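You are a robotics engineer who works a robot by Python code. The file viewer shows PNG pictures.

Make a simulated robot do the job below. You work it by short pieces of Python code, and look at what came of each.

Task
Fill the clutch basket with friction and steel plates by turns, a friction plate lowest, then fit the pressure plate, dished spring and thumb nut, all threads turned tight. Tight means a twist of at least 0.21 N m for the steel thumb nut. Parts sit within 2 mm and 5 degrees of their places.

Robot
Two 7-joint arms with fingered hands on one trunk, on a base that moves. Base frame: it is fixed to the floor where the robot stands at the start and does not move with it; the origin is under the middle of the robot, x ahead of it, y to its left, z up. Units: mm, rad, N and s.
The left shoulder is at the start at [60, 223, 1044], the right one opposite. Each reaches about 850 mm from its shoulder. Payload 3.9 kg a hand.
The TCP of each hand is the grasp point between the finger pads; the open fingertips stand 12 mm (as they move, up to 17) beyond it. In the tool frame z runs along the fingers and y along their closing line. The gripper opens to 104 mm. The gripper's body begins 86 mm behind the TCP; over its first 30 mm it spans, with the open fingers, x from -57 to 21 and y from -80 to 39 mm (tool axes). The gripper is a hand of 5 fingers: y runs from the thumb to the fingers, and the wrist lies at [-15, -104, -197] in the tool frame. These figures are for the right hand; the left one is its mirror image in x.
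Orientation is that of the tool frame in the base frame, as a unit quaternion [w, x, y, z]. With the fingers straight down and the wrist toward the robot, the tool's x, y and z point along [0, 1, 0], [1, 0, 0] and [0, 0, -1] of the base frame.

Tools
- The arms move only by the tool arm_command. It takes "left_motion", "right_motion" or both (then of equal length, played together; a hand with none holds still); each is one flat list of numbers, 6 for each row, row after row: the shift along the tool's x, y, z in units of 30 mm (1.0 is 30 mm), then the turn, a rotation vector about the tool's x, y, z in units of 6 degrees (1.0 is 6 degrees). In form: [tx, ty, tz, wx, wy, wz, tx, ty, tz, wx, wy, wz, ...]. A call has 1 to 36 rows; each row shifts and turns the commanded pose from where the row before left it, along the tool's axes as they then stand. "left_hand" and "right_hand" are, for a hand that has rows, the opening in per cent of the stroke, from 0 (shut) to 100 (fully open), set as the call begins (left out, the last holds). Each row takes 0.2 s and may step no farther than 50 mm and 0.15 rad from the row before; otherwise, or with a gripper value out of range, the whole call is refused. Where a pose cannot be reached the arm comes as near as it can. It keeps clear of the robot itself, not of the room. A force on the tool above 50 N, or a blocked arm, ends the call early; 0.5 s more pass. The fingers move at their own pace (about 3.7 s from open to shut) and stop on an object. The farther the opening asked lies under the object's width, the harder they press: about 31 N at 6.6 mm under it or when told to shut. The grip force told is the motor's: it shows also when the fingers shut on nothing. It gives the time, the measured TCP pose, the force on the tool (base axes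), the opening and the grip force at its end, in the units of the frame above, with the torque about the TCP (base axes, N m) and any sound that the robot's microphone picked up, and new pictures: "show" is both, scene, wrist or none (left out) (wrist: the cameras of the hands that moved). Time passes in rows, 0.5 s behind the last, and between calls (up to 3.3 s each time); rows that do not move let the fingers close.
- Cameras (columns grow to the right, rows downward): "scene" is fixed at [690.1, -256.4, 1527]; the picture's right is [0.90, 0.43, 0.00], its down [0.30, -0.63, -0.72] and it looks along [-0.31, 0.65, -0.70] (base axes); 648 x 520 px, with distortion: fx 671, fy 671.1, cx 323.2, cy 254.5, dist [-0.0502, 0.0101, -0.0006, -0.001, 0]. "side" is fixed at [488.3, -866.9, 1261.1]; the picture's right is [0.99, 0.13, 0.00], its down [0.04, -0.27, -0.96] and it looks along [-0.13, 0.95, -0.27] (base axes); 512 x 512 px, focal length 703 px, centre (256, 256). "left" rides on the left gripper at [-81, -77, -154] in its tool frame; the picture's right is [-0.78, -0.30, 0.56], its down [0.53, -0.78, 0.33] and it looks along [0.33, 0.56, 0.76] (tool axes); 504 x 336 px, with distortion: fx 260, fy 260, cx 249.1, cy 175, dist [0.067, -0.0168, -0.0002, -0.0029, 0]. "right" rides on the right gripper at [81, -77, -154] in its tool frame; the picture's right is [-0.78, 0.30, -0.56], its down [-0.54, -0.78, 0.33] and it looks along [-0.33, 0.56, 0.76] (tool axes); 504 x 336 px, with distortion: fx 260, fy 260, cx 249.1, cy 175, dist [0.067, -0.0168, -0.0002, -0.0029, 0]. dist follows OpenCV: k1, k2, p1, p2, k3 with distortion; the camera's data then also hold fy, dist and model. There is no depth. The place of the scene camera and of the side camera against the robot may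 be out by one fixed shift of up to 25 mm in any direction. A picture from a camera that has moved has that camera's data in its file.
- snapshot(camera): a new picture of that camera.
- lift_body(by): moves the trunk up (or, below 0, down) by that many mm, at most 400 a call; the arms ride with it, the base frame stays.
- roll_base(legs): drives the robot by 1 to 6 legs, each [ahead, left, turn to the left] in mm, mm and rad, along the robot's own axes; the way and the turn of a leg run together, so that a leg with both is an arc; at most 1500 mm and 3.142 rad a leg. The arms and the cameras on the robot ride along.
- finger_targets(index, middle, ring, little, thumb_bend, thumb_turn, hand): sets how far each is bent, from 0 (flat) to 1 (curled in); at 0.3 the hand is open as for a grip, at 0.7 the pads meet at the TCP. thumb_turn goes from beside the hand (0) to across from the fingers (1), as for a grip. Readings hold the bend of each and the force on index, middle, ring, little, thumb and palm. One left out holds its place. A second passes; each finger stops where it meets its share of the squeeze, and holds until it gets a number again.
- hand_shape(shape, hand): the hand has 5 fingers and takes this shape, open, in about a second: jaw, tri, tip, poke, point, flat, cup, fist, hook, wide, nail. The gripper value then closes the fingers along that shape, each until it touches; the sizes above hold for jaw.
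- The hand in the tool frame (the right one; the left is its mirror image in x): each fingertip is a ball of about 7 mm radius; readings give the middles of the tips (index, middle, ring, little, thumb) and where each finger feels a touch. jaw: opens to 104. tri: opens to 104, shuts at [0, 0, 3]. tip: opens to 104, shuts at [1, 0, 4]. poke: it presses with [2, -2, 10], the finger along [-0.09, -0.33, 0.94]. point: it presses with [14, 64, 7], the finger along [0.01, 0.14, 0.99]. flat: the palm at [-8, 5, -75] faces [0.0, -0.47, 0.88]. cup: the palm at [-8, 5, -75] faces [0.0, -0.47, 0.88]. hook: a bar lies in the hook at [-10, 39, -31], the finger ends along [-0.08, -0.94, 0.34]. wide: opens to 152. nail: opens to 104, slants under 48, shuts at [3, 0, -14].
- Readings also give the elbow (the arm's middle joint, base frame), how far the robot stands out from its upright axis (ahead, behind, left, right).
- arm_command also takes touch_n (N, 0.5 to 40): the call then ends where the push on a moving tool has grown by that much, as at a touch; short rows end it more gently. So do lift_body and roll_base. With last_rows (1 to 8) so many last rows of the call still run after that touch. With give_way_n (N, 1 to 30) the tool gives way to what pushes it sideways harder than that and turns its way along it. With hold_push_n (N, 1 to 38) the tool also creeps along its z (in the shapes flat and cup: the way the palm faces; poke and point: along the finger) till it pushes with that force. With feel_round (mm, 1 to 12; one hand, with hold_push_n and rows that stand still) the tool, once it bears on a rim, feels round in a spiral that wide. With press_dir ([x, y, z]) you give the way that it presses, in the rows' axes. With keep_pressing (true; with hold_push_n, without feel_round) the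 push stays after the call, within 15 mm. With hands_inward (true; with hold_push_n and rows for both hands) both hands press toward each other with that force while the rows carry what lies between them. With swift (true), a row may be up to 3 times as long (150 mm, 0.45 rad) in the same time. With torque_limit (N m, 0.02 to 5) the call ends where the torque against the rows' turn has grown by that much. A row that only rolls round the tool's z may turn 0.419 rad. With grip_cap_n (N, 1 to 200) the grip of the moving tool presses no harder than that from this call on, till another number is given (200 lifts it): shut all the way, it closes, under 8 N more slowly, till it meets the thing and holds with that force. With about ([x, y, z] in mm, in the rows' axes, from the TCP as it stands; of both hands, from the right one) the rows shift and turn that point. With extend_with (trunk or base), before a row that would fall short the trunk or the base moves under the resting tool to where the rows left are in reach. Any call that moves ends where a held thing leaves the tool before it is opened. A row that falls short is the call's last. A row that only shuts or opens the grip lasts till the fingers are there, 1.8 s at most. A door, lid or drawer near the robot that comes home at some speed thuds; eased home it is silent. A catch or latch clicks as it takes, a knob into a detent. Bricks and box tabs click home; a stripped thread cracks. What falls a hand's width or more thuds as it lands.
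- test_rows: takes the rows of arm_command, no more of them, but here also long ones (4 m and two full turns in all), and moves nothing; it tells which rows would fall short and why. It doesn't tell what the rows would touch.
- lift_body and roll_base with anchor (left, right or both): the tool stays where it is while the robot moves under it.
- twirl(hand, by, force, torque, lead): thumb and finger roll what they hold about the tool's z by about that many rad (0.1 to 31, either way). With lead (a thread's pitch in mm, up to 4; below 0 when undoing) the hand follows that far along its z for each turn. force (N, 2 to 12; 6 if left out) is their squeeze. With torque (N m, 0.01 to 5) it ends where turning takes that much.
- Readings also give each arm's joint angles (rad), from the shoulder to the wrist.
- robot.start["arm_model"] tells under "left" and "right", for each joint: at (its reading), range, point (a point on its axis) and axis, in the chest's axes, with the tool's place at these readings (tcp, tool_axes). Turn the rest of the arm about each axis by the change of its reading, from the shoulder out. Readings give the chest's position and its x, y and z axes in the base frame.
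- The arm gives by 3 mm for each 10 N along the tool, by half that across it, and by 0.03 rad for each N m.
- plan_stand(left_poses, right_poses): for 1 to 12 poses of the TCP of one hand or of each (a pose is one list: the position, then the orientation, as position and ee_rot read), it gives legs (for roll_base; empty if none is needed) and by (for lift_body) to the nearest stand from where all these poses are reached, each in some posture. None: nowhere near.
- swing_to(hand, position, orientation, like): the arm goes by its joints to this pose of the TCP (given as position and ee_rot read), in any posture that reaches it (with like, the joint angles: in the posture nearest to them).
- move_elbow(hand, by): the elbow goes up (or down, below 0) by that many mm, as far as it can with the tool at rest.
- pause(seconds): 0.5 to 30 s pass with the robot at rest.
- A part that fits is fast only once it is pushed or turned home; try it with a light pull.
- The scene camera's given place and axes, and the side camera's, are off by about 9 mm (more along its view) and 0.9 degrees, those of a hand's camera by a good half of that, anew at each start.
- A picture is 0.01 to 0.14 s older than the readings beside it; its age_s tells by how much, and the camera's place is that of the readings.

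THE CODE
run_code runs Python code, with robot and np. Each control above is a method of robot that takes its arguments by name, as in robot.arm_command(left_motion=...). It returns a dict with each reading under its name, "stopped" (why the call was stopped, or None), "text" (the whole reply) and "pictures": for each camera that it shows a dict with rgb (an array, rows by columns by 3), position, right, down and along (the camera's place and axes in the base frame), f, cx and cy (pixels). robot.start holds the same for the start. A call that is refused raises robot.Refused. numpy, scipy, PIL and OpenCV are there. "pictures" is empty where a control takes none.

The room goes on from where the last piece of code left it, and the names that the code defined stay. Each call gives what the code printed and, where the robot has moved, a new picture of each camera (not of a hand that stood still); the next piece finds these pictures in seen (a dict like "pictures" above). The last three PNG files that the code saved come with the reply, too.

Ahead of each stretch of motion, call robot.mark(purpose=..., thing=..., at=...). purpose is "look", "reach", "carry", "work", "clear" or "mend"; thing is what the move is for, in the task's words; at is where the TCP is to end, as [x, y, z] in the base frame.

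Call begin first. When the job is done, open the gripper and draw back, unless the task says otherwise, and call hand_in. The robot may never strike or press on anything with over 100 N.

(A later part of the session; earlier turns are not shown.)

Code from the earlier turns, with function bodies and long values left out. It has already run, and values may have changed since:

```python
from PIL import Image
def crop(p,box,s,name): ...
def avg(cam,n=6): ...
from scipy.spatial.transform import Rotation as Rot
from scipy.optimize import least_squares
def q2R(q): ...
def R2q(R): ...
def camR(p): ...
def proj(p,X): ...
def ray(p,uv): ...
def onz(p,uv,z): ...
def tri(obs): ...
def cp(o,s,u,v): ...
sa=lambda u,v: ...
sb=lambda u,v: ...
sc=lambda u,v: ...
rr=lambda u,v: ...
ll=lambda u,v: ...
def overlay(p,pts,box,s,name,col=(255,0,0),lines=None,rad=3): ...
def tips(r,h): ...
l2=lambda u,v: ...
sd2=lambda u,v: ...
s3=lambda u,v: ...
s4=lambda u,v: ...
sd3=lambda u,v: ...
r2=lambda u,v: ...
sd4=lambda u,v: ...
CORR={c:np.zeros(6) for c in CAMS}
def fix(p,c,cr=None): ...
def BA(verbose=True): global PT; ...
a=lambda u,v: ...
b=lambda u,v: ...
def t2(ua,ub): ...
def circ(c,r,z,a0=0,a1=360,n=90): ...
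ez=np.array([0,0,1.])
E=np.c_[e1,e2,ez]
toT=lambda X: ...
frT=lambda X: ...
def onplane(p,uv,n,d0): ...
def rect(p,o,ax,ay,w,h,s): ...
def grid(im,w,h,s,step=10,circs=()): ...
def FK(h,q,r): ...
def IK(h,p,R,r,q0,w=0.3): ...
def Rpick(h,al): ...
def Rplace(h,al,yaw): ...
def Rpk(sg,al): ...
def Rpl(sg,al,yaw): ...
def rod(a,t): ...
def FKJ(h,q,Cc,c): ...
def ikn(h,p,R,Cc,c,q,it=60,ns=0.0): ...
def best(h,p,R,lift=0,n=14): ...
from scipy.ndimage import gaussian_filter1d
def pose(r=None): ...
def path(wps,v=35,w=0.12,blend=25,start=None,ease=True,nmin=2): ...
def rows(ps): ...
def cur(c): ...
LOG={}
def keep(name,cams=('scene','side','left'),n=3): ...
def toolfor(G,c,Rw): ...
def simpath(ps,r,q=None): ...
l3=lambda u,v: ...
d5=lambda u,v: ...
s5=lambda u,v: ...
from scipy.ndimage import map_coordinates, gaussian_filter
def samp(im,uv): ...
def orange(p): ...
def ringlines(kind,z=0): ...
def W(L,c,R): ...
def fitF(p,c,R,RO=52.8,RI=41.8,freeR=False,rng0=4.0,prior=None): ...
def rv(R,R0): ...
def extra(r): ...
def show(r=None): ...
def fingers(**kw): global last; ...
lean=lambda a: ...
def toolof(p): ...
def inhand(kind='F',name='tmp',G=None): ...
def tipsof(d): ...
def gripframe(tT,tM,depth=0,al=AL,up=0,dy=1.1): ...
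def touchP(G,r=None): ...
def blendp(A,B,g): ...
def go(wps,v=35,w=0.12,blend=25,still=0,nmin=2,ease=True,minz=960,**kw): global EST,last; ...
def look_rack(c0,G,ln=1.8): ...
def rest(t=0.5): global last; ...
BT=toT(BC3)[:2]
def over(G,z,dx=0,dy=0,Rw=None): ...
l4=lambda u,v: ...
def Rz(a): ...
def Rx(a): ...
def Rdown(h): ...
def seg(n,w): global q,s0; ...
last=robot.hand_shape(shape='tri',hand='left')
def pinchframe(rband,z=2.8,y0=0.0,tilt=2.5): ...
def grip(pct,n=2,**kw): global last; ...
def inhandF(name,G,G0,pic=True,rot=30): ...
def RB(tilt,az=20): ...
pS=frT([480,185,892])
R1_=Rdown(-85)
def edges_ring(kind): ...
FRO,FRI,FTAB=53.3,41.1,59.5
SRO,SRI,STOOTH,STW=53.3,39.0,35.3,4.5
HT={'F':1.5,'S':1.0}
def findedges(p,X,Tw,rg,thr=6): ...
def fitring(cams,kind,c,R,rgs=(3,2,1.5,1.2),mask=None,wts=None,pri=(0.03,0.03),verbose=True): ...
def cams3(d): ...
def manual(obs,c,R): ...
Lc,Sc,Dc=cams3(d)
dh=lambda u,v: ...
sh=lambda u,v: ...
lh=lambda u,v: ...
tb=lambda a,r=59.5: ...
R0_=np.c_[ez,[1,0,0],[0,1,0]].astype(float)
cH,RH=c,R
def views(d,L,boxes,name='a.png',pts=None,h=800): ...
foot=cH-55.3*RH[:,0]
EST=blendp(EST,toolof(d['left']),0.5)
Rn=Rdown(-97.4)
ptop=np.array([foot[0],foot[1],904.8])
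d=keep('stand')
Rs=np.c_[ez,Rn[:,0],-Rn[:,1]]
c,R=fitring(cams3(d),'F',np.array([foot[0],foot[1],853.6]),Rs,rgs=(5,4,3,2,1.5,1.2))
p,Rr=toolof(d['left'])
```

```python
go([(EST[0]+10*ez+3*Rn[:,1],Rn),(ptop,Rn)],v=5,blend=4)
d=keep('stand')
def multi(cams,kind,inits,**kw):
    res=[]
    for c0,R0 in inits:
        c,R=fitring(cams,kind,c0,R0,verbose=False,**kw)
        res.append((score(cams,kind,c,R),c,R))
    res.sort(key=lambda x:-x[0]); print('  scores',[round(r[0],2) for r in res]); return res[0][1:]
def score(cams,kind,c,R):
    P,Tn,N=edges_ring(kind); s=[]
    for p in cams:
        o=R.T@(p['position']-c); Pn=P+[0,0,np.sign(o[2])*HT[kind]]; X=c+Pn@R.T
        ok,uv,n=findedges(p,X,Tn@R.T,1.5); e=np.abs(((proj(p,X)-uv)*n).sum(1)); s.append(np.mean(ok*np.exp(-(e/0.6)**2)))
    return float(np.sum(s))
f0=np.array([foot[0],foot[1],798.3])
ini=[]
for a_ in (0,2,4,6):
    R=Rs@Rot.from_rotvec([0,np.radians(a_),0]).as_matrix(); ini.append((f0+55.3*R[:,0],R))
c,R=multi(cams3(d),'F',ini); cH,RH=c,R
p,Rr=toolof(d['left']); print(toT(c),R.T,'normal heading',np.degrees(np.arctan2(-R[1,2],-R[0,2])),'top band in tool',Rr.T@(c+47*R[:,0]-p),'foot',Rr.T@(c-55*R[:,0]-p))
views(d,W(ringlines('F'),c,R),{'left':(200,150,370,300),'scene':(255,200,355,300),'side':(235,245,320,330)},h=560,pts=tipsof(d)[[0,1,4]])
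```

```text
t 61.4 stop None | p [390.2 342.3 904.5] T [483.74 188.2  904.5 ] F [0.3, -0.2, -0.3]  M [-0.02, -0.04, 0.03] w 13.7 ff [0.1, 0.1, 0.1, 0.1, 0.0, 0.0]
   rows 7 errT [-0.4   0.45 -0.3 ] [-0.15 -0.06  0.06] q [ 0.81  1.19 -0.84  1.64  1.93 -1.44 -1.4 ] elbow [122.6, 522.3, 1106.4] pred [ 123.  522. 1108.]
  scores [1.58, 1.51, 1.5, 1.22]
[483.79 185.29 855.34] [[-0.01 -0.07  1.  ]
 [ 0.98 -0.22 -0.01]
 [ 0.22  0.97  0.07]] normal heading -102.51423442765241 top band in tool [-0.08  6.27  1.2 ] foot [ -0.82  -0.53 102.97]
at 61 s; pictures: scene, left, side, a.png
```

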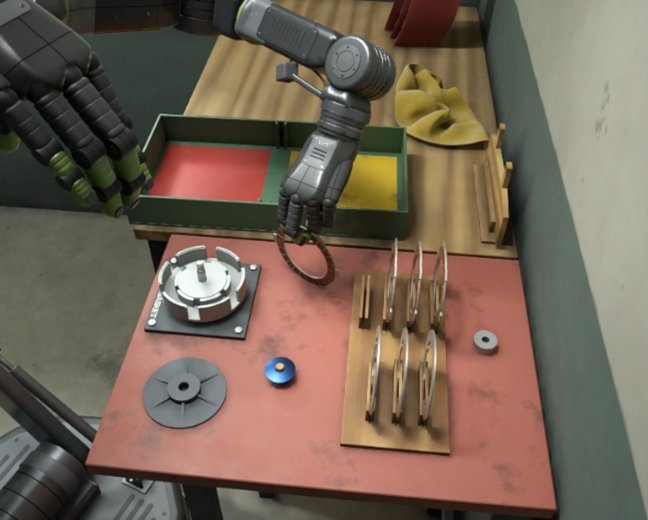

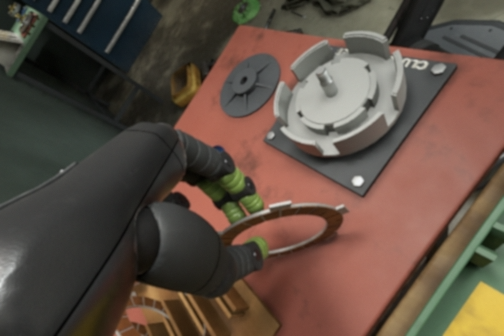

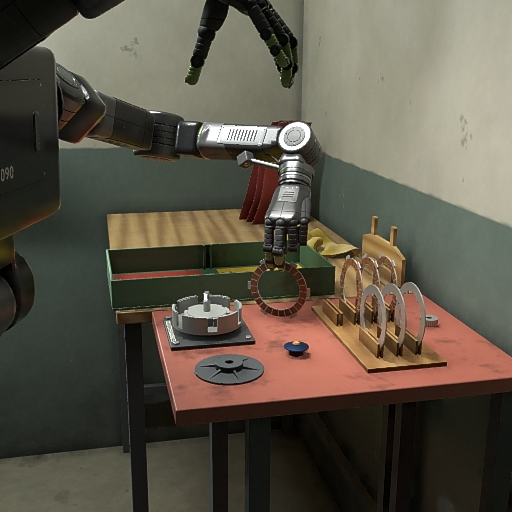

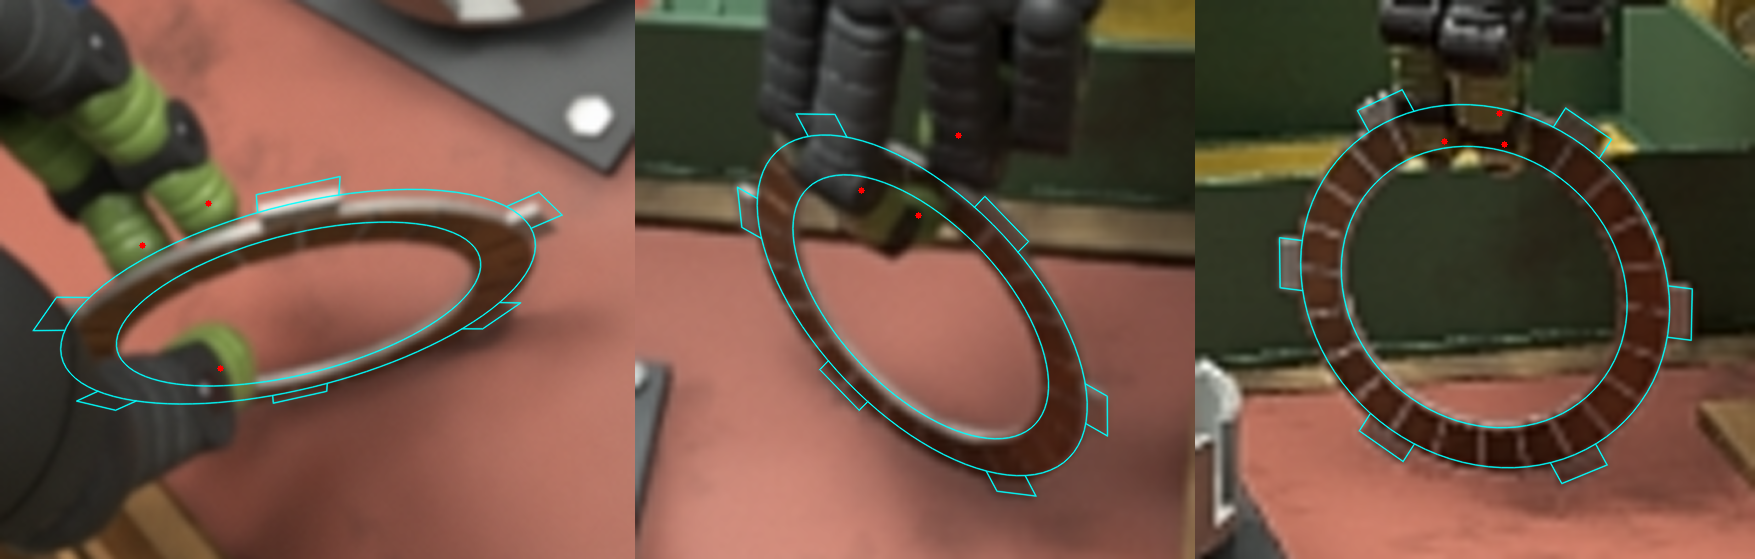

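```python
grip(0,3,grip_cap_n=15)
def ringinfo(d,c,R,kind='F'):
    p,Rr=toolof(d['left']); G=(Rr.T@(c-p),Rr.T@R)
    print('  ring T',toT(c),'| band in tool',G[0]+47*G[1][:,0],'rot(tool xyz)',np.degrees(Rot.from_matrix(G[1]@GB[1].T).as_rotvec()))
    return G
GB=(np.array([0,0,50.5]),np.c_[[0,0,-1.],[1,0,0],[0,-1.,0]])
def gB(sag,roll=0,dy=0):
    R=Rx(-sag)@Rz(roll)@GB[1]; return np.array([0,dy,3.])-47*R[:,0],R
def boxes(d,c,m=70):
    out={}
    for k in ('left','scene','side'):
        p=fix(d[k],k); u=proj(p,c)[0]; r_=m*p['f']/((c-p['position'])@p['along']); h_,w_=p['rgb'].shape[:2]
        out[k]=(int(max(0,u[0]-r_)),int(max(0,u[1]-r_)),int(min(w_,u[0]+r_)),int(min(h_,u[1]+r_)))
    return out
d=keep('pinch1'); p,Rr=toolof(d['left'])
c,R=multi(cams3(d),'F',[(p+Rr@g[0],Rr@g[1]) for g in [gB(s_,r_) for s_ in (-4,0,4) for r_ in (-4,0,4)]])
G1=ringinfo(d,c,R)
views(d,W(ringlines('F',1.5),c,R),boxes(d,c),h=560,pts=tipsof(d)[[0,1,4]])
```

```text
t 63.2 stop None | p [390.3 342.2 904.3] T [483.8  188.07 904.3 ] F [-0.4, 0.1, 0.1] [-0.09, -0.04, 0.07] M [-0.01, 0.0, 0.01] w 0.7 ff [6.1, 6.7, 0.0, 0.0, 13.0, 0.0]
   >> left_touch: [[-9.3, 1.3, 2.6], [8.8, 0.0, 2.9], -, -, [0.5, -1.5, 3.6]]
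   tips [[-8.5, 6.3, 3.1], [9.1, 4.3, 3.2], [24.7, -6.9, -63.4], [35.5, -6.9, -67.9], [-0.1, -6.7, 2.6]] grip 15.0
  scores [1.66, 1.66, 1.37, 1.36, 1.19, 1.06, 1.05, 1.05, 0.89]
  ring T [486.18 192.04 855.77] | band in tool [-0.01 -0.97  0.5 ] rot(tool xyz) [ 3.7  -1.71 -3.89]
at 63 s; pictures: scene, left, side, a.png
```

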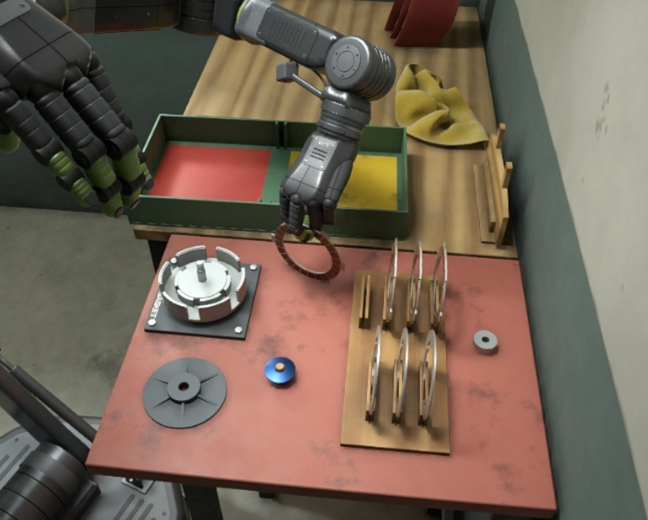

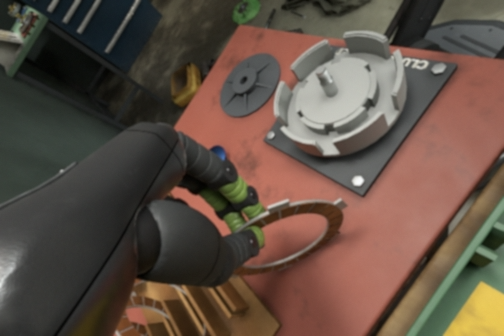

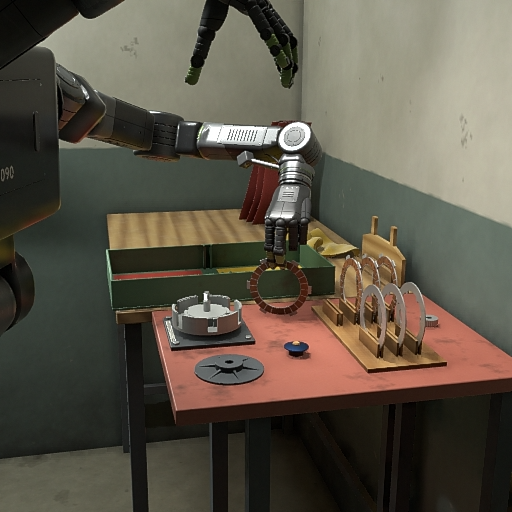

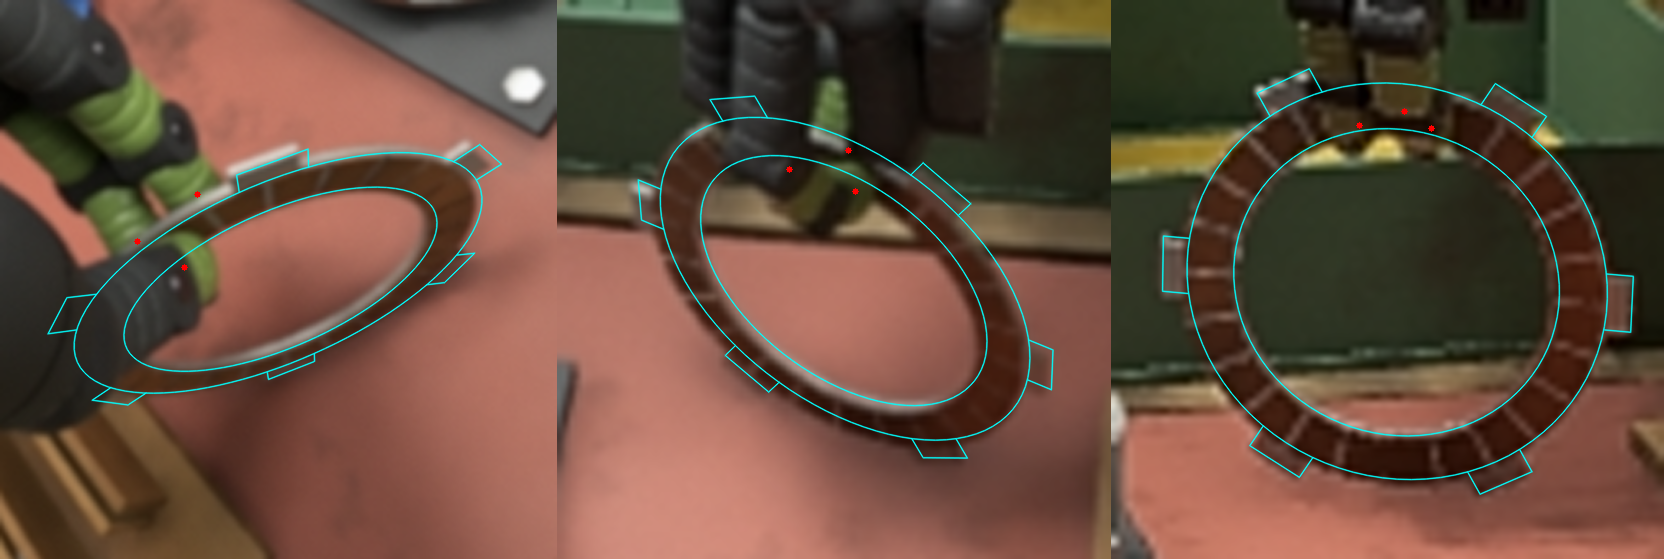

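```python
BP=dict(cx=BT[0],cy=BT[1],yaw=0.1,hs=69.2,zb=806.,Ro=59.3,Ri=55.3,zf=823.,z1=846.,z2=848.,Rl=57.,wo=8.2,wi=8.0,wl=1.0,rc=34.,zc=840.5,rh=38.3,zh=838.5,gw=4.8,gwi=4.6,hyaw=0.,z0=818.)
def basket(B):
    Ed=[];Tr=[]
    def pol(r,a,z): return np.array([r*np.cos(a),r*np.sin(a),z])
    def arc(r,a0,a1,z,n): return np.array([pol(r,a,z) for a in np.linspace(a0,a1,n)])
    def line(a,b,n): return np.linspace(a,b,n)
    def strip(A,Bb):
        for i in range(len(A)-1): Tr.append([A[i],A[i+1],Bb[i]]); Tr.append([A[i+1],Bb[i+1],Bb[i]])
    def block(ri,ro,ai,ao,z0,z1,n=9,foot=(1,1),vert=True):
        I0,I1,O0,O1=arc(ri,*ai,z0,n),arc(ri,*ai,z1,n),arc(ro,*ao,z0,n),arc(ro,*ao,z1,n)
        strip(I0,I1);strip(I1,O1);strip(O1,O0)
        for j in (0,-1):
            strip([I0[j],O0[j]],[I1[j],O1[j]]); Ed.append(line(I1[j],O1[j],2))
            if vert: Ed.append(line(I0[j],I1[j],6));Ed.append(line(O0[j],O1[j],6));Ed.append(line(I0[j],O0[j],2))
        return I0,I1,O0,O1
    for k in range(6):
        a=np.radians(30+60*k); b_=a+np.radians(60); f=lambda w,r:(a+np.arcsin(w/r),b_-np.arcsin(w/r))
        I0,I1,O0,O1=block(B['Ri'],B['Ro'],f(B['wi'],B['Ri']),f(B['wo'],B['Ro']),B['zf'],B['z1']); Ed+=[I0,I1]
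        I0,I1,O0,O1=block(B['Rl'],B['Ro'],f(B['wo']+B['wl'],B['Rl']),f(B['wo']+B['wl'],B['Ro']),B['z1'],B['z2'],vert=False); Ed+=[I0,I1,O1]
        w_=np.arcsin(B['wo']/B['Ro']); Ed.append(arc(B['Ro'],a-w_,a+w_,B['zf'],4))
        a+=np.radians(B['hyaw']); b_+=np.radians(B['hyaw'])
        I0,I1,O0,O1=block(B['rc'],B['rh'],f(B['gwi'],B['rc']),f(B['gw'],B['rh']),B['zf'],B['zh']); Ed+=[I1,O0,O1]
    ring=lambda r,z,n=49:arc(r,0,2*np.pi,z,n)
    Ed+=[ring(B['rc'],B['zc']),ring(B['Ro'],B['z0'],73)]
    strip(ring(B['rc'],B['zc']),ring(0.01,B['zc']));strip(ring(B['rc'],B['zc']),ring(B['rc'],B['zf']));strip(ring(B['Ro'],B['zf']),ring(0.01,B['zf']));strip(ring(B['Ro'],B['zf']),ring(B['Ro'],B['z0']));strip(ring(7,840,13),ring(7,876,13))
    h=B['hs']; cs=np.array([[h,h,B['zb']],[-h,h,B['zb']],[-h,-h,B['zb']],[h,-h,B['zb']]])
    for i in range(4): Ed.append(line(cs[i],cs[(i+1)%4],20)); Ed.append(line(cs[i],cs[(i+1)%4],20)-[0,0,8])
    strip(cs[[0,1]],cs[[3,2]])
    R=E@Rz(B['yaw']); o=frT([B['cx'],B['cy'],0])
    X=np.concatenate([(e[1:]+e[:-1])/2 for e in Ed]); Tn=np.concatenate([np.diff(e,axis=0) for e in Ed]); Tn/=np.linalg.norm(Tn,axis=1)[:,None]
    ids=np.concatenate([np.full(len(e)-1,i) for i,e in enumerate(Ed)])
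    return dict(X=o+X@R.T,T=Tn@R.T,id=ids,E=[o+e@R.T for e in Ed],Tr=o+np.array(Tr)@R.T)
def visible(o,X,Tr,eps=0.7):
    Dv=o-X; Dv/=np.linalg.norm(Dv,axis=1)[:,None]; a=Tr[:,0]; u=Tr[:,1]-a; v=Tr[:,2]-a; n=np.cross(u,v); s=o-a
    den=Dv@n.T; den[np.abs(den)<1e-9]=1e-9
    b1=(Dv@np.cross(s,v).T)/den; b2=(Dv@np.cross(u,s).T)/den; t=(s*n).sum(1)[None]/den
    L=np.linalg.norm(o-X,axis=1)[:,None]
    return ~((b1>=0)&(b2>=0)&(b1+b2<=1)&(t>0)&(t<L-eps)).any(1)
def dense(Ed,step=0.8):
    out=[];ids=[]
    for i,e in enumerate(Ed):
        s=np.r_[0,np.cumsum(np.linalg.norm(np.diff(e,axis=0),axis=1))]; u=np.linspace(0,s[-1],max(2,int(s[-1]/step)))
        out.append(np.stack([np.interp(u,s,e[:,k]) for k in range(3)],1)); ids.append(np.full(len(u),i))
    return np.concatenate(out),np.concatenate(ids)
def usable(p,M,Tr=None,sep=2.6,others=None):
    Tr=M['Tr'] if Tr is None else Tr
    vis=visible(p['position'],M['X'],Tr); Xd,idd=dense(M['E']+(others or [])); vd=visible(p['position'],Xd,Tr); ud=proj(p,Xd[vd]); idd=idd[vd]
    uv=proj(p,M['X']); t=proj(p,M['X']+0.5*M['T'])-uv; t/=np.linalg.norm(t,axis=1)[:,None]+1e-9
    for i in np.where(vis)[0]:
        dv=ud-uv[i]; al=np.abs(dv@t[i]); ac=np.abs(dv[:,0]*t[i,1]-dv[:,1]*t[i,0])
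        if ((al<0.8)&(ac<sep)&(idd!=M['id'][i])).any(): vis[i]=False
    return vis
def drawvis(p,Ed,Tr,box,s,name,cols=None):
    Xd,idd=dense(Ed,0.9); vd=visible(p['position'],Xd,Tr); return overlay(p,Xd[vd],box,s,name,col=(0,255,255),rad=1)
M0=basket(BP)
Lh=fix(LOG['hang']['left'],'left')
drawvis(Lh,M0['E'],M0['Tr'],(270,10,504,220),6,'a.png')
drawvis(fix(LOG['clean']['scene'],'scene'),M0['E'],M0['Tr'],(140,238,265,345),10,'b.png');
drawvis(fix(LOG['clean']['side'],'side'),M0['E'],M0['Tr'],(160,283,260,355),13,'c.png');
```

```text
at 63 s; pictures: a.png, b.png, c.png
```

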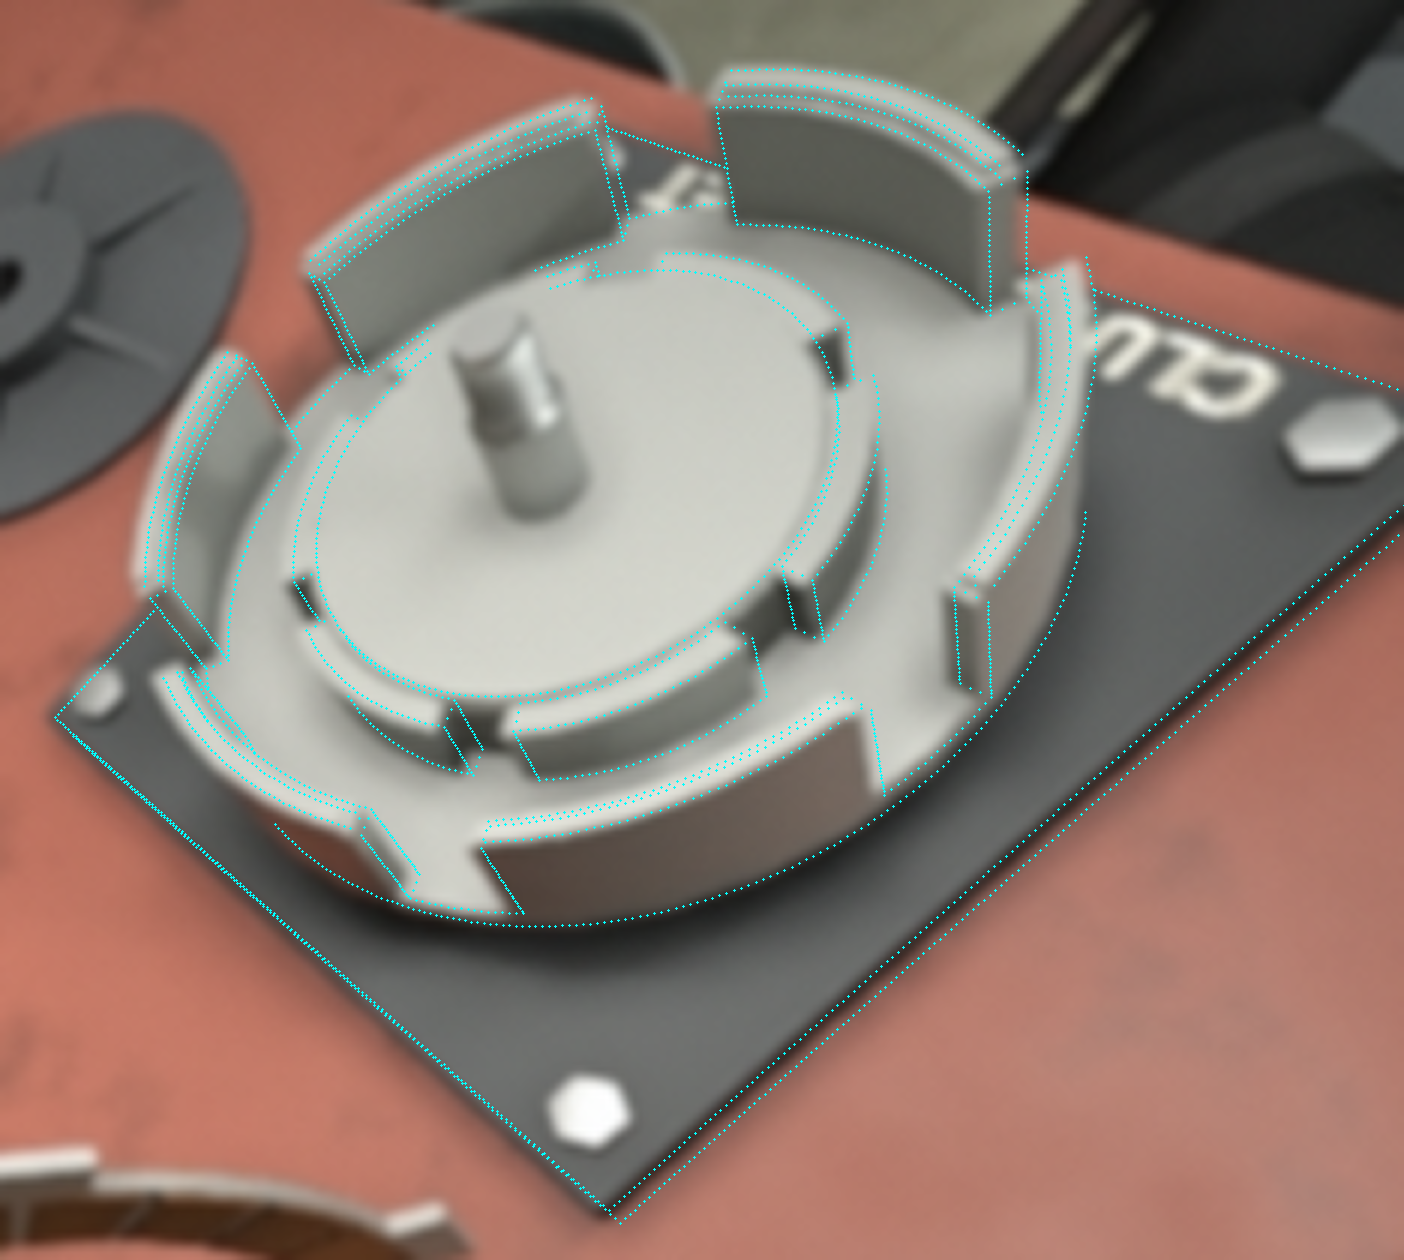

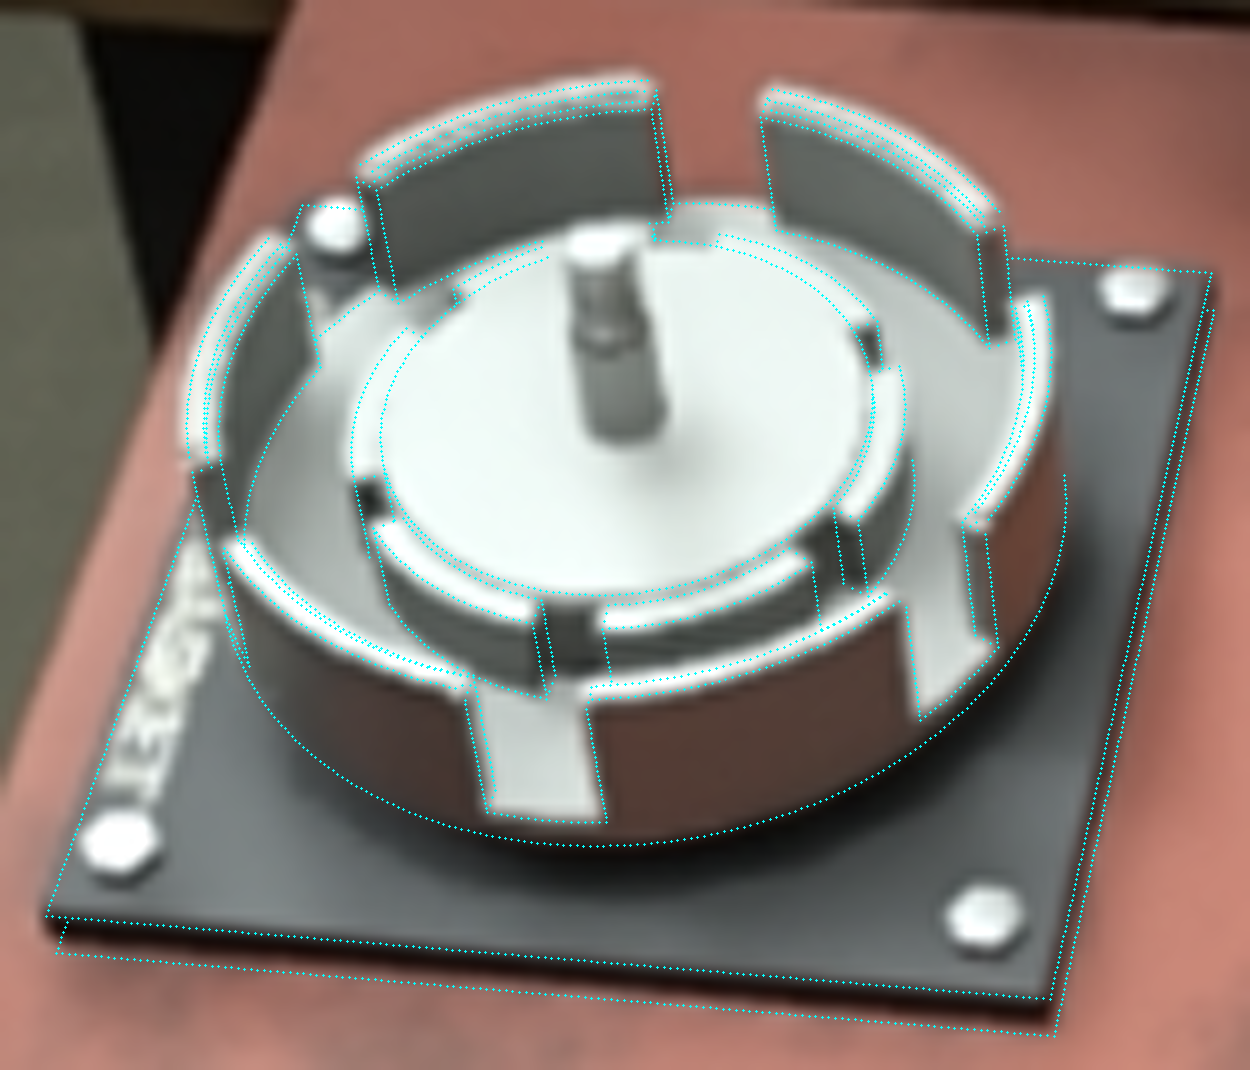

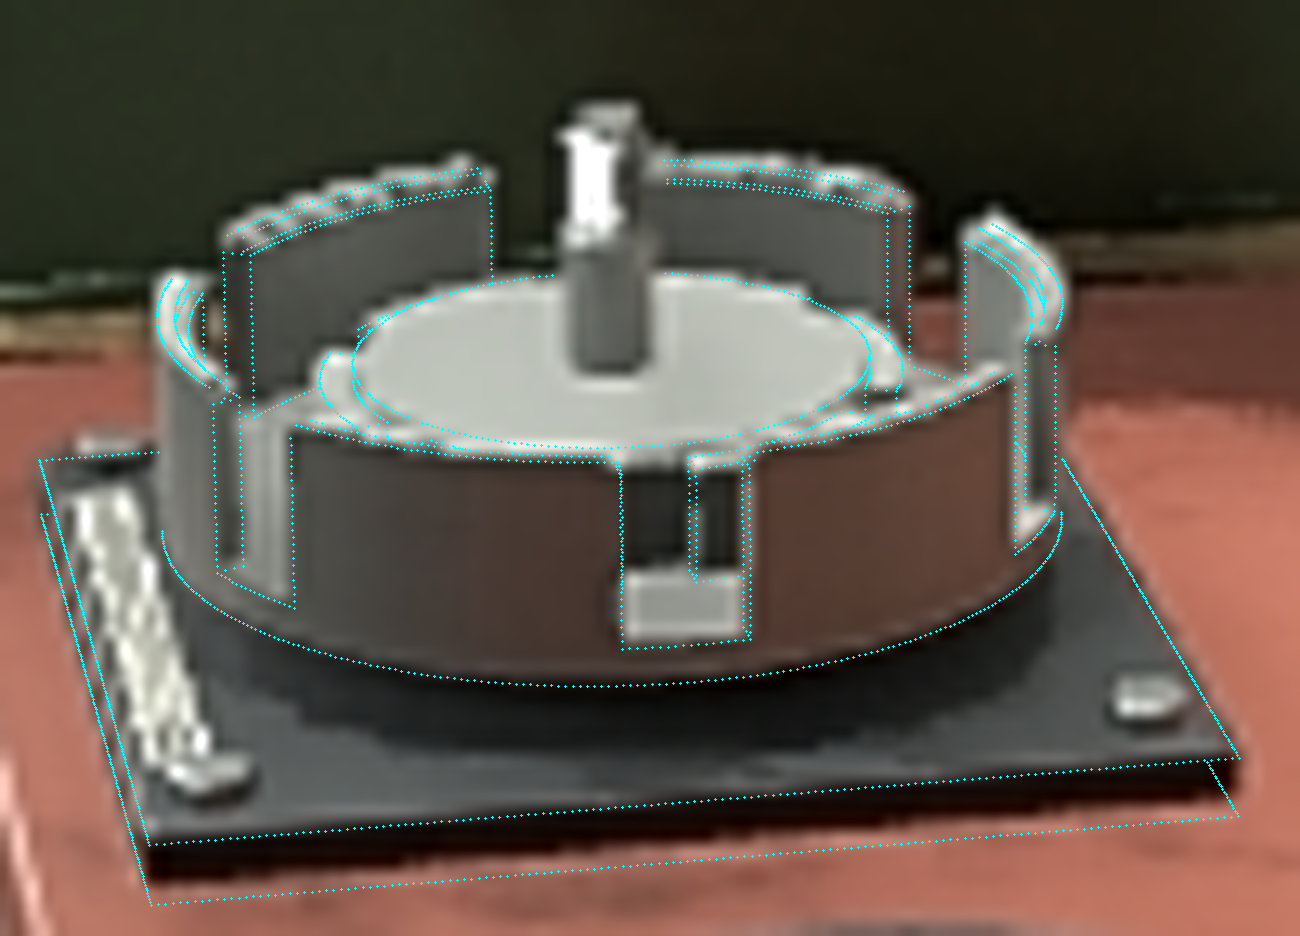

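```python
import inspect
def findedges(p,X,Tw,rg,thr=5):
    uv=proj(p,X); t=proj(p,X+0.5*Tw)-uv; t/=np.linalg.norm(t,axis=1)[:,None]+1e-9; n=np.c_[-t[:,1],t[:,0]]
    s=np.arange(-rg-1,rg+1.01,0.125); G=uv[:,None]+s[None,:,None]*n[:,None]
    if '_g' not in p: p['_g']=[gaussian_filter(p['rgb'][...,k].astype(float),0.5) for k in range(3)]
    V=np.stack([samp(p['_g'][k],G) for k in range(3)],-1); g=np.linalg.norm(V[:,8:]-V[:,:-8],axis=2); ss=s[4:-4]
    bad=np.isnan(g).any(1); g=np.nan_to_num(g); g=gaussian_filter1d(g,2,axis=1)
    pk=np.zeros_like(g,bool); pk[:,1:-1]=(g[:,1:-1]>=g[:,:-2])&(g[:,1:-1]>g[:,2:])
    sc_=np.where(pk&(g>thr),np.minimum(g,40)*np.exp(-0.5*(ss/rg*1.3)**2),0); i=sc_.argmax(1); ok=(sc_.max(1)>0)&~bad
    return ok,uv+ss[i][:,None]*n,n
_basket=basket
def basket(B):
    M=_basket(B); low=M['X'][:,2]<B['zb']-4; M['X'][low,2]=B['zt']
    for e in M['E']: e[e[:,2]<B['zb']-4,2]=B['zt']
    return M
BP['zt']=800.
def movecam(p,x,piv):
    q=dict(p); R=Rot.from_rotvec(np.array(x[3:])/573.).as_matrix(); q['position']=piv+R@(p['position']-piv)+x[:3]
    q['right'],q['down'],q['along']=(R@camR(p)).T; return q
piv=frT([BT[0],BT[1],835])
pics=[fix(LOG['clean']['scene'],'scene'),fix(LOG['clean']['side'],'side')]+[fix(LOG[k]['left'],'left') for k in ['hang','pinch1','preF']]
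keys=list(BP)
for rg in (3,2,1.2):
    M=basket(BP); ms=[]
    for p in pics:
        u=usable(p,M,sep=2.2 if p['f']>300 else 3); idx=np.where(u)[0]; ok,uv,n=findedges(p,M['X'][idx],M['T'][idx],rg if p['f']<300 else min(rg,1.5),8); ms.append((idx[ok],uv[ok],n[ok]))
    def f(x):
        X=basket({k:BP[k]+x[i] for i,k in enumerate(keys)})['X']; r=[0.3*x[:len(keys)]]
        for j,(p,(idx,uv,n)) in enumerate(zip(pics,ms)):
            xx=x[len(keys)+6*j:len(keys)+6*j+6]; r.append(((proj(movecam(p,xx,piv),X[idx])-uv)*n).sum(1)); r.append(xx*([5,0.3,0.1,0.1,0.1][j])*[1,1,1,2,2,2])
        return np.concatenate(r)
    so=least_squares(f,np.zeros(len(keys)+6*len(pics)),loss='soft_l1',f_scale=0.3,max_nfev=15)
    BP={k:BP[k]+so.x[i] for i,k in enumerate(keys)}
    xs=so.x[len(keys):].reshape(-1,6); pics=[movecam(p,xs[j],piv) for j,p in enumerate(pics)]
    print([len(m[0]) for m in ms],np.median(np.abs(so.fun))); print(xs)
print({k:round(float(v),2) for k,v in BP.items()})
M0=basket(BP)
drawvis(pics[2],M0['E'],M0['Tr'],(270,10,504,220),6,'a.png');
drawvis(pics[4],M0['E'],M0['Tr'],(300,0,504,160),6,'b.png');
```

```text
[164, 116, 199, 170, 85] 0.2016825174579936
[[ 0.01 -0.    0.   -0.   -0.    0.  ]
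 [-0.64  0.88 -0.81 -0.16  0.35 -0.11]
 [-1.42  0.45 -0.33  1.7   3.23  0.99]
 [-2.08  0.61  0.67  1.86  0.82  1.68]
 [-1.39 -0.12 -1.85 -3.34 -4.19 -6.47]]
[197, 120, 224, 195, 91] 0.16532515000822057
[[ 0.   -0.    0.   -0.    0.    0.  ]
 [-0.02  1.24 -0.34  0.04  0.27 -0.2 ]
 [-0.05 -0.25 -0.16 -1.39  0.1  -0.26]
 [-0.16 -0.26 -0.08 -0.62  0.16  0.25]
 [-0.5  -0.03 -0.25 -1.2   2.43  2.4 ]]
[188, 126, 212, 191, 96] 0.16118451553367122
[[ 0.   -0.    0.   -0.    0.    0.  ]
 [-0.09  0.22 -0.09  0.08  0.1  -0.13]
 [-0.07 -0.11 -0.39  0.08 -0.49 -0.56]
 [-0.05 -0.13 -0.36 -0.46 -0.44 -0.39]
 [-0.1   0.54  0.41  0.71  1.84  3.02]]
{'cx': 344.82, 'cy': 137.68, 'yaw': -0.15, 'hs': 69.64, 'zb': 806.54, 'Ro': 59.39, 'Ri': 54.99, 'zf': 823.79, 'z1': 846.61, 'z2': 847.74, 'Rl': 58.49, 'wo': 8.09, 'wi': 8.03, 'wl': 0.45, 'rc': 34.12, 'zc': 839.23, 'rh': 38.77, 'zh': 838.25, 'gw': 4.59, 'gwi': 4.51, 'hyaw': -0.02, 'z0': 818.44, 'zt': 800.37}
at 63 s; pictures: a.png, b.png
```

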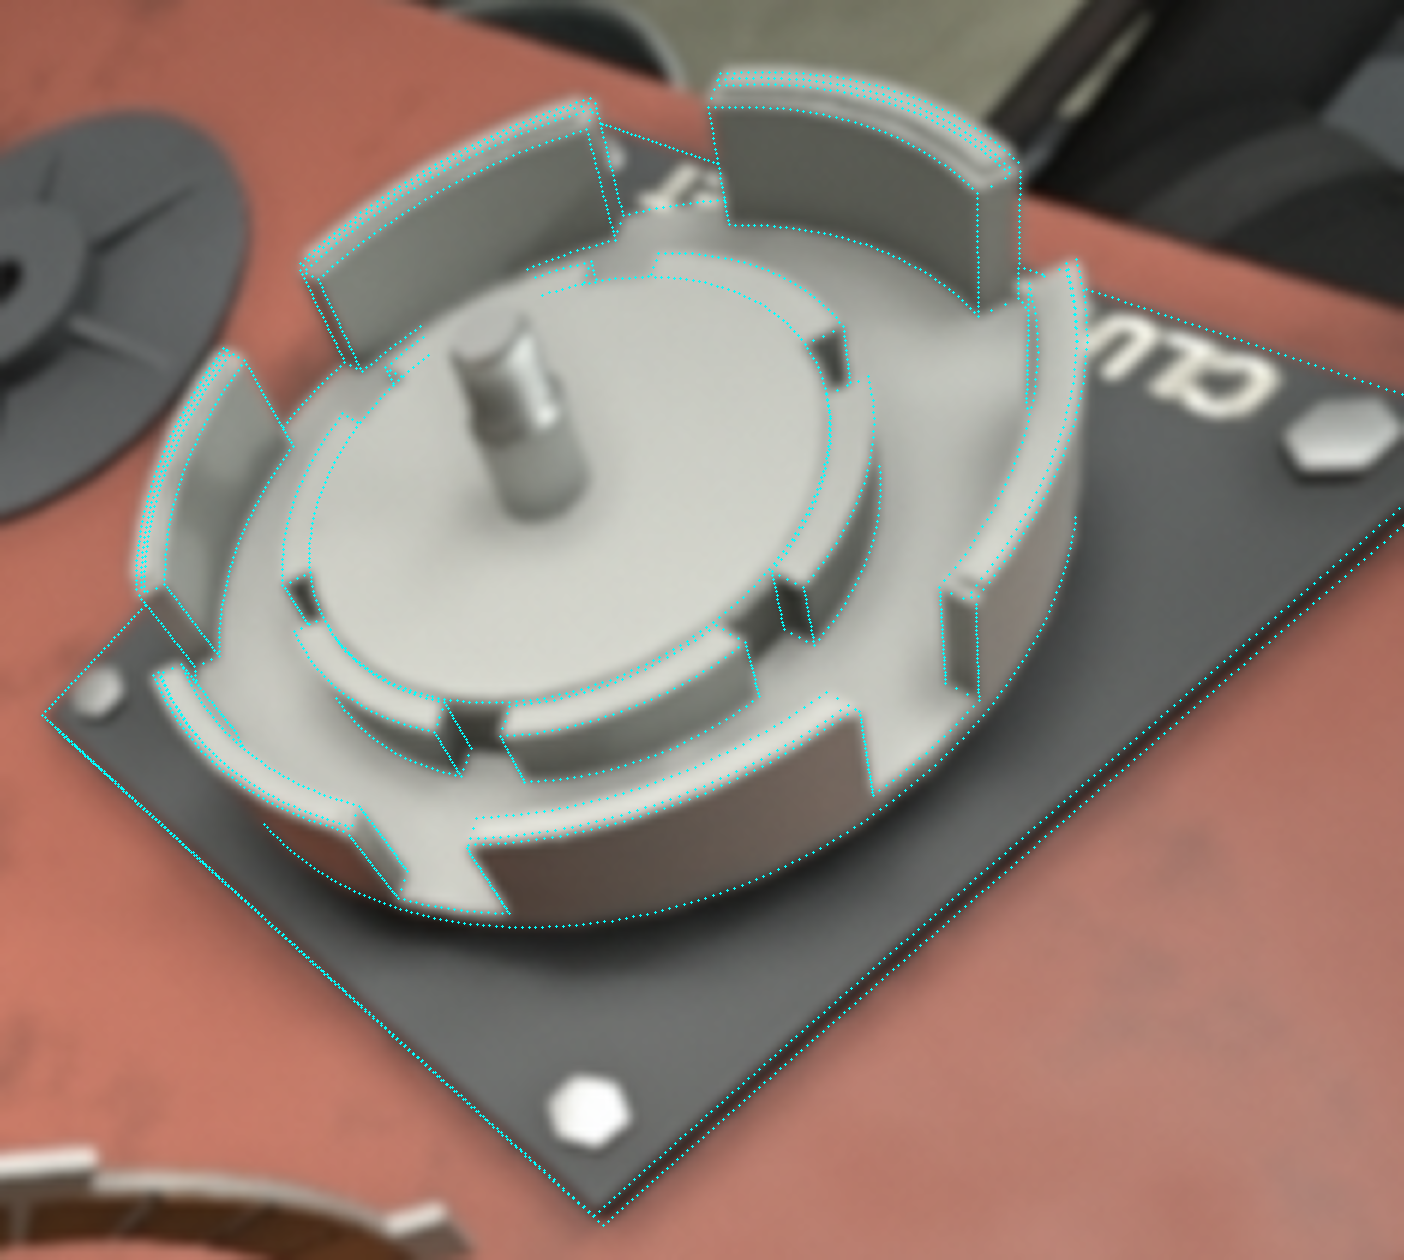

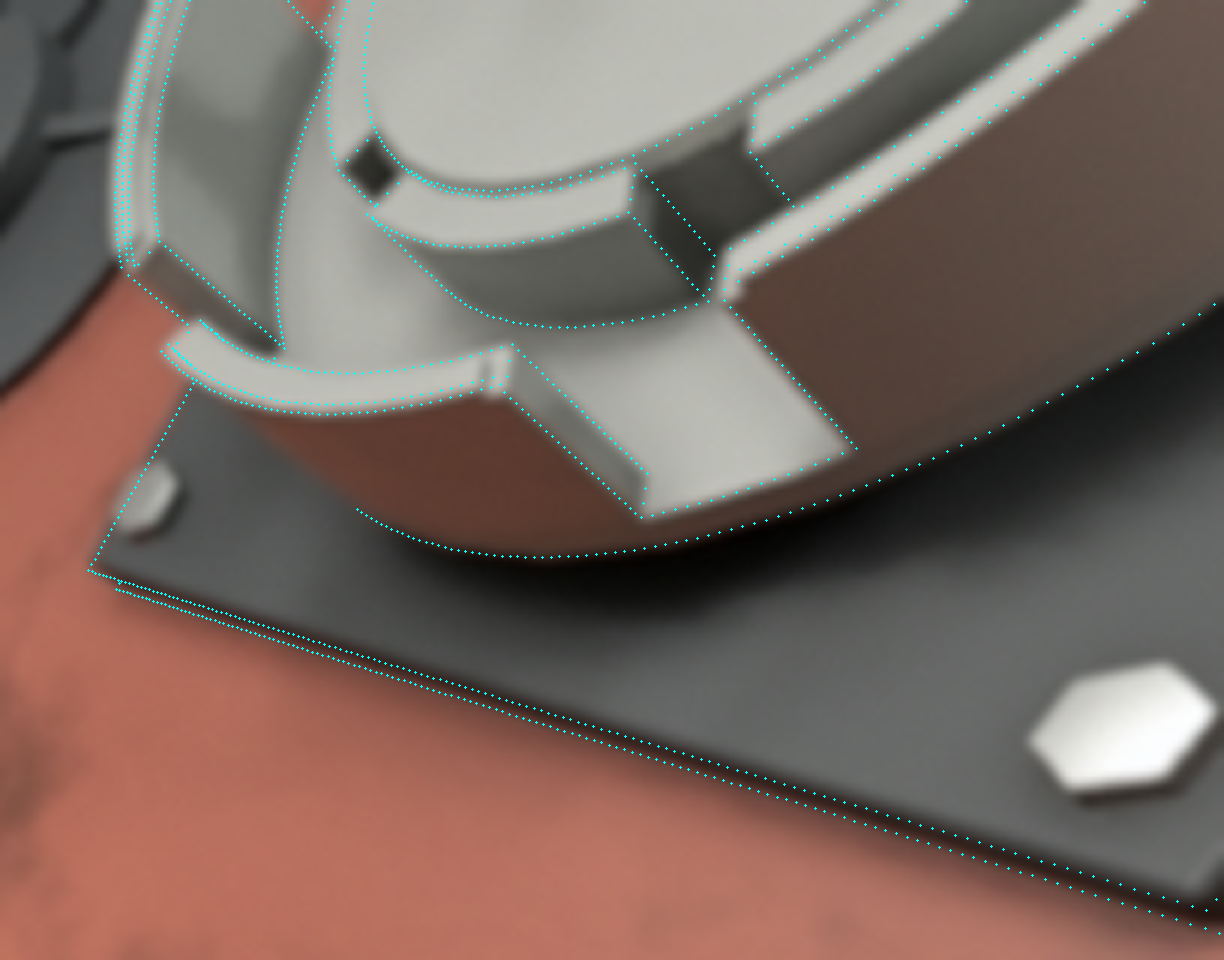

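```python
BP['Rl']=56.4; BP['wl']=1.2; BP['z2']=847.8; M0=basket(BP); BT=np.array([BP['cx'],BP['cy']]); piv=frT([BT[0],BT[1],835])
raw=LOG['clean']['side']; Rr=camR(raw); CORR['side']=np.r_[Rr.T@(pics[1]['position']-raw['position']),Rot.from_matrix(Rr.T@camR(pics[1])).as_rotvec()]
EB=E@Rz(BP['yaw'])
def ringpose(th,zfar,s=0.,lat=0.,yaw=0.,dfar=55.3,ht=1.5,az=0.):
    # plate tilted by th about its far lower edge; plate x points to the pinch, plate z up
    Rb=EB@Rz(az); R=Rb@Rz(yaw)@Rot.from_rotvec([0,-np.radians(th),0]).as_matrix()
    return frT([BT[0],BT[1],0])+Rb@[-dfar+s,lat,zfar]+R@[dfar,0,ht],R
print(E.T@ringpose(12,850)[1], E.T@toolfor(GB,*ringpose(12,850))[1])
ph,Rh=toolfor(G1,*ringpose(9,860,0.7))
robot.mark(purpose='carry',thing='friction plate',at=[float(x) for x in toolfor(G1,*ringpose(20,828,1))[0]])
p,R=EST
go([(p+30*ez,R),(frT([470,160,955]),Rdown(-35)),(frT([445,142,957]),Rdown(12)@Rx(42)),toolfor(G1,*ringpose(16,893,4)),(ph,Rh)],v=30,w=0.135,blend=30)
d=keep('hov1'); p,Rr=toolof(d['left'])
c,R=multi(cams3(d),'F',[(p+Rr@g[0],Rr@g[1]) for g in [gB(s_,r_,-1) for s_ in (-4,0,4) for r_ in (-4,0)]])
G1=ringinfo(d,c,R)
views(d,W(ringlines('F',1.5),c,R),boxes(d,c,85),h=560,pts=tipsof(d)[[0,1,4]])
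```

```text
[[ 0.98  0.   -0.21]
 [-0.    1.    0.  ]
 [ 0.21  0.    0.98]] [[ 0.    0.21 -0.98]
 [ 1.   -0.    0.  ]
 [ 0.   -0.98 -0.21]]
t 68.6 stop None | p [320.7 262.1 876.5] T [391.   136.61 876.5 ] F [0.6, -0.1, 1.0]  M [0.05, -0.04, 0.0] w 0.7 ff [6.0, 9.6, 0.0, 0.0, 13.8, 0.0]
   >> left_touch: [[-8.8, 0.8, 2.7], [8.1, 0.6, 3.3], -, -, [1.7, -1.7, 3.0]]
   rows 25 errT [-0.72 -0.89 -0.15] [ 0.15  0.02 -0.09] q [ 1.02  0.89 -1.24  1.45  1.79 -1.84  0.85] elbow [208.2, 465.5, 1082.1] pred [ 197.  458. 1051.]
  scores [1.22, 1.17, 1.09, 0.99, 0.97, 0.96]
  ring T [343.96 139.25 868.47] | band in tool [ 0.58 -0.45  0.26] rot(tool xyz) [ 2.68 -1.68 -2.94]
at 69 s; pictures: scene, left, side, a.png
```

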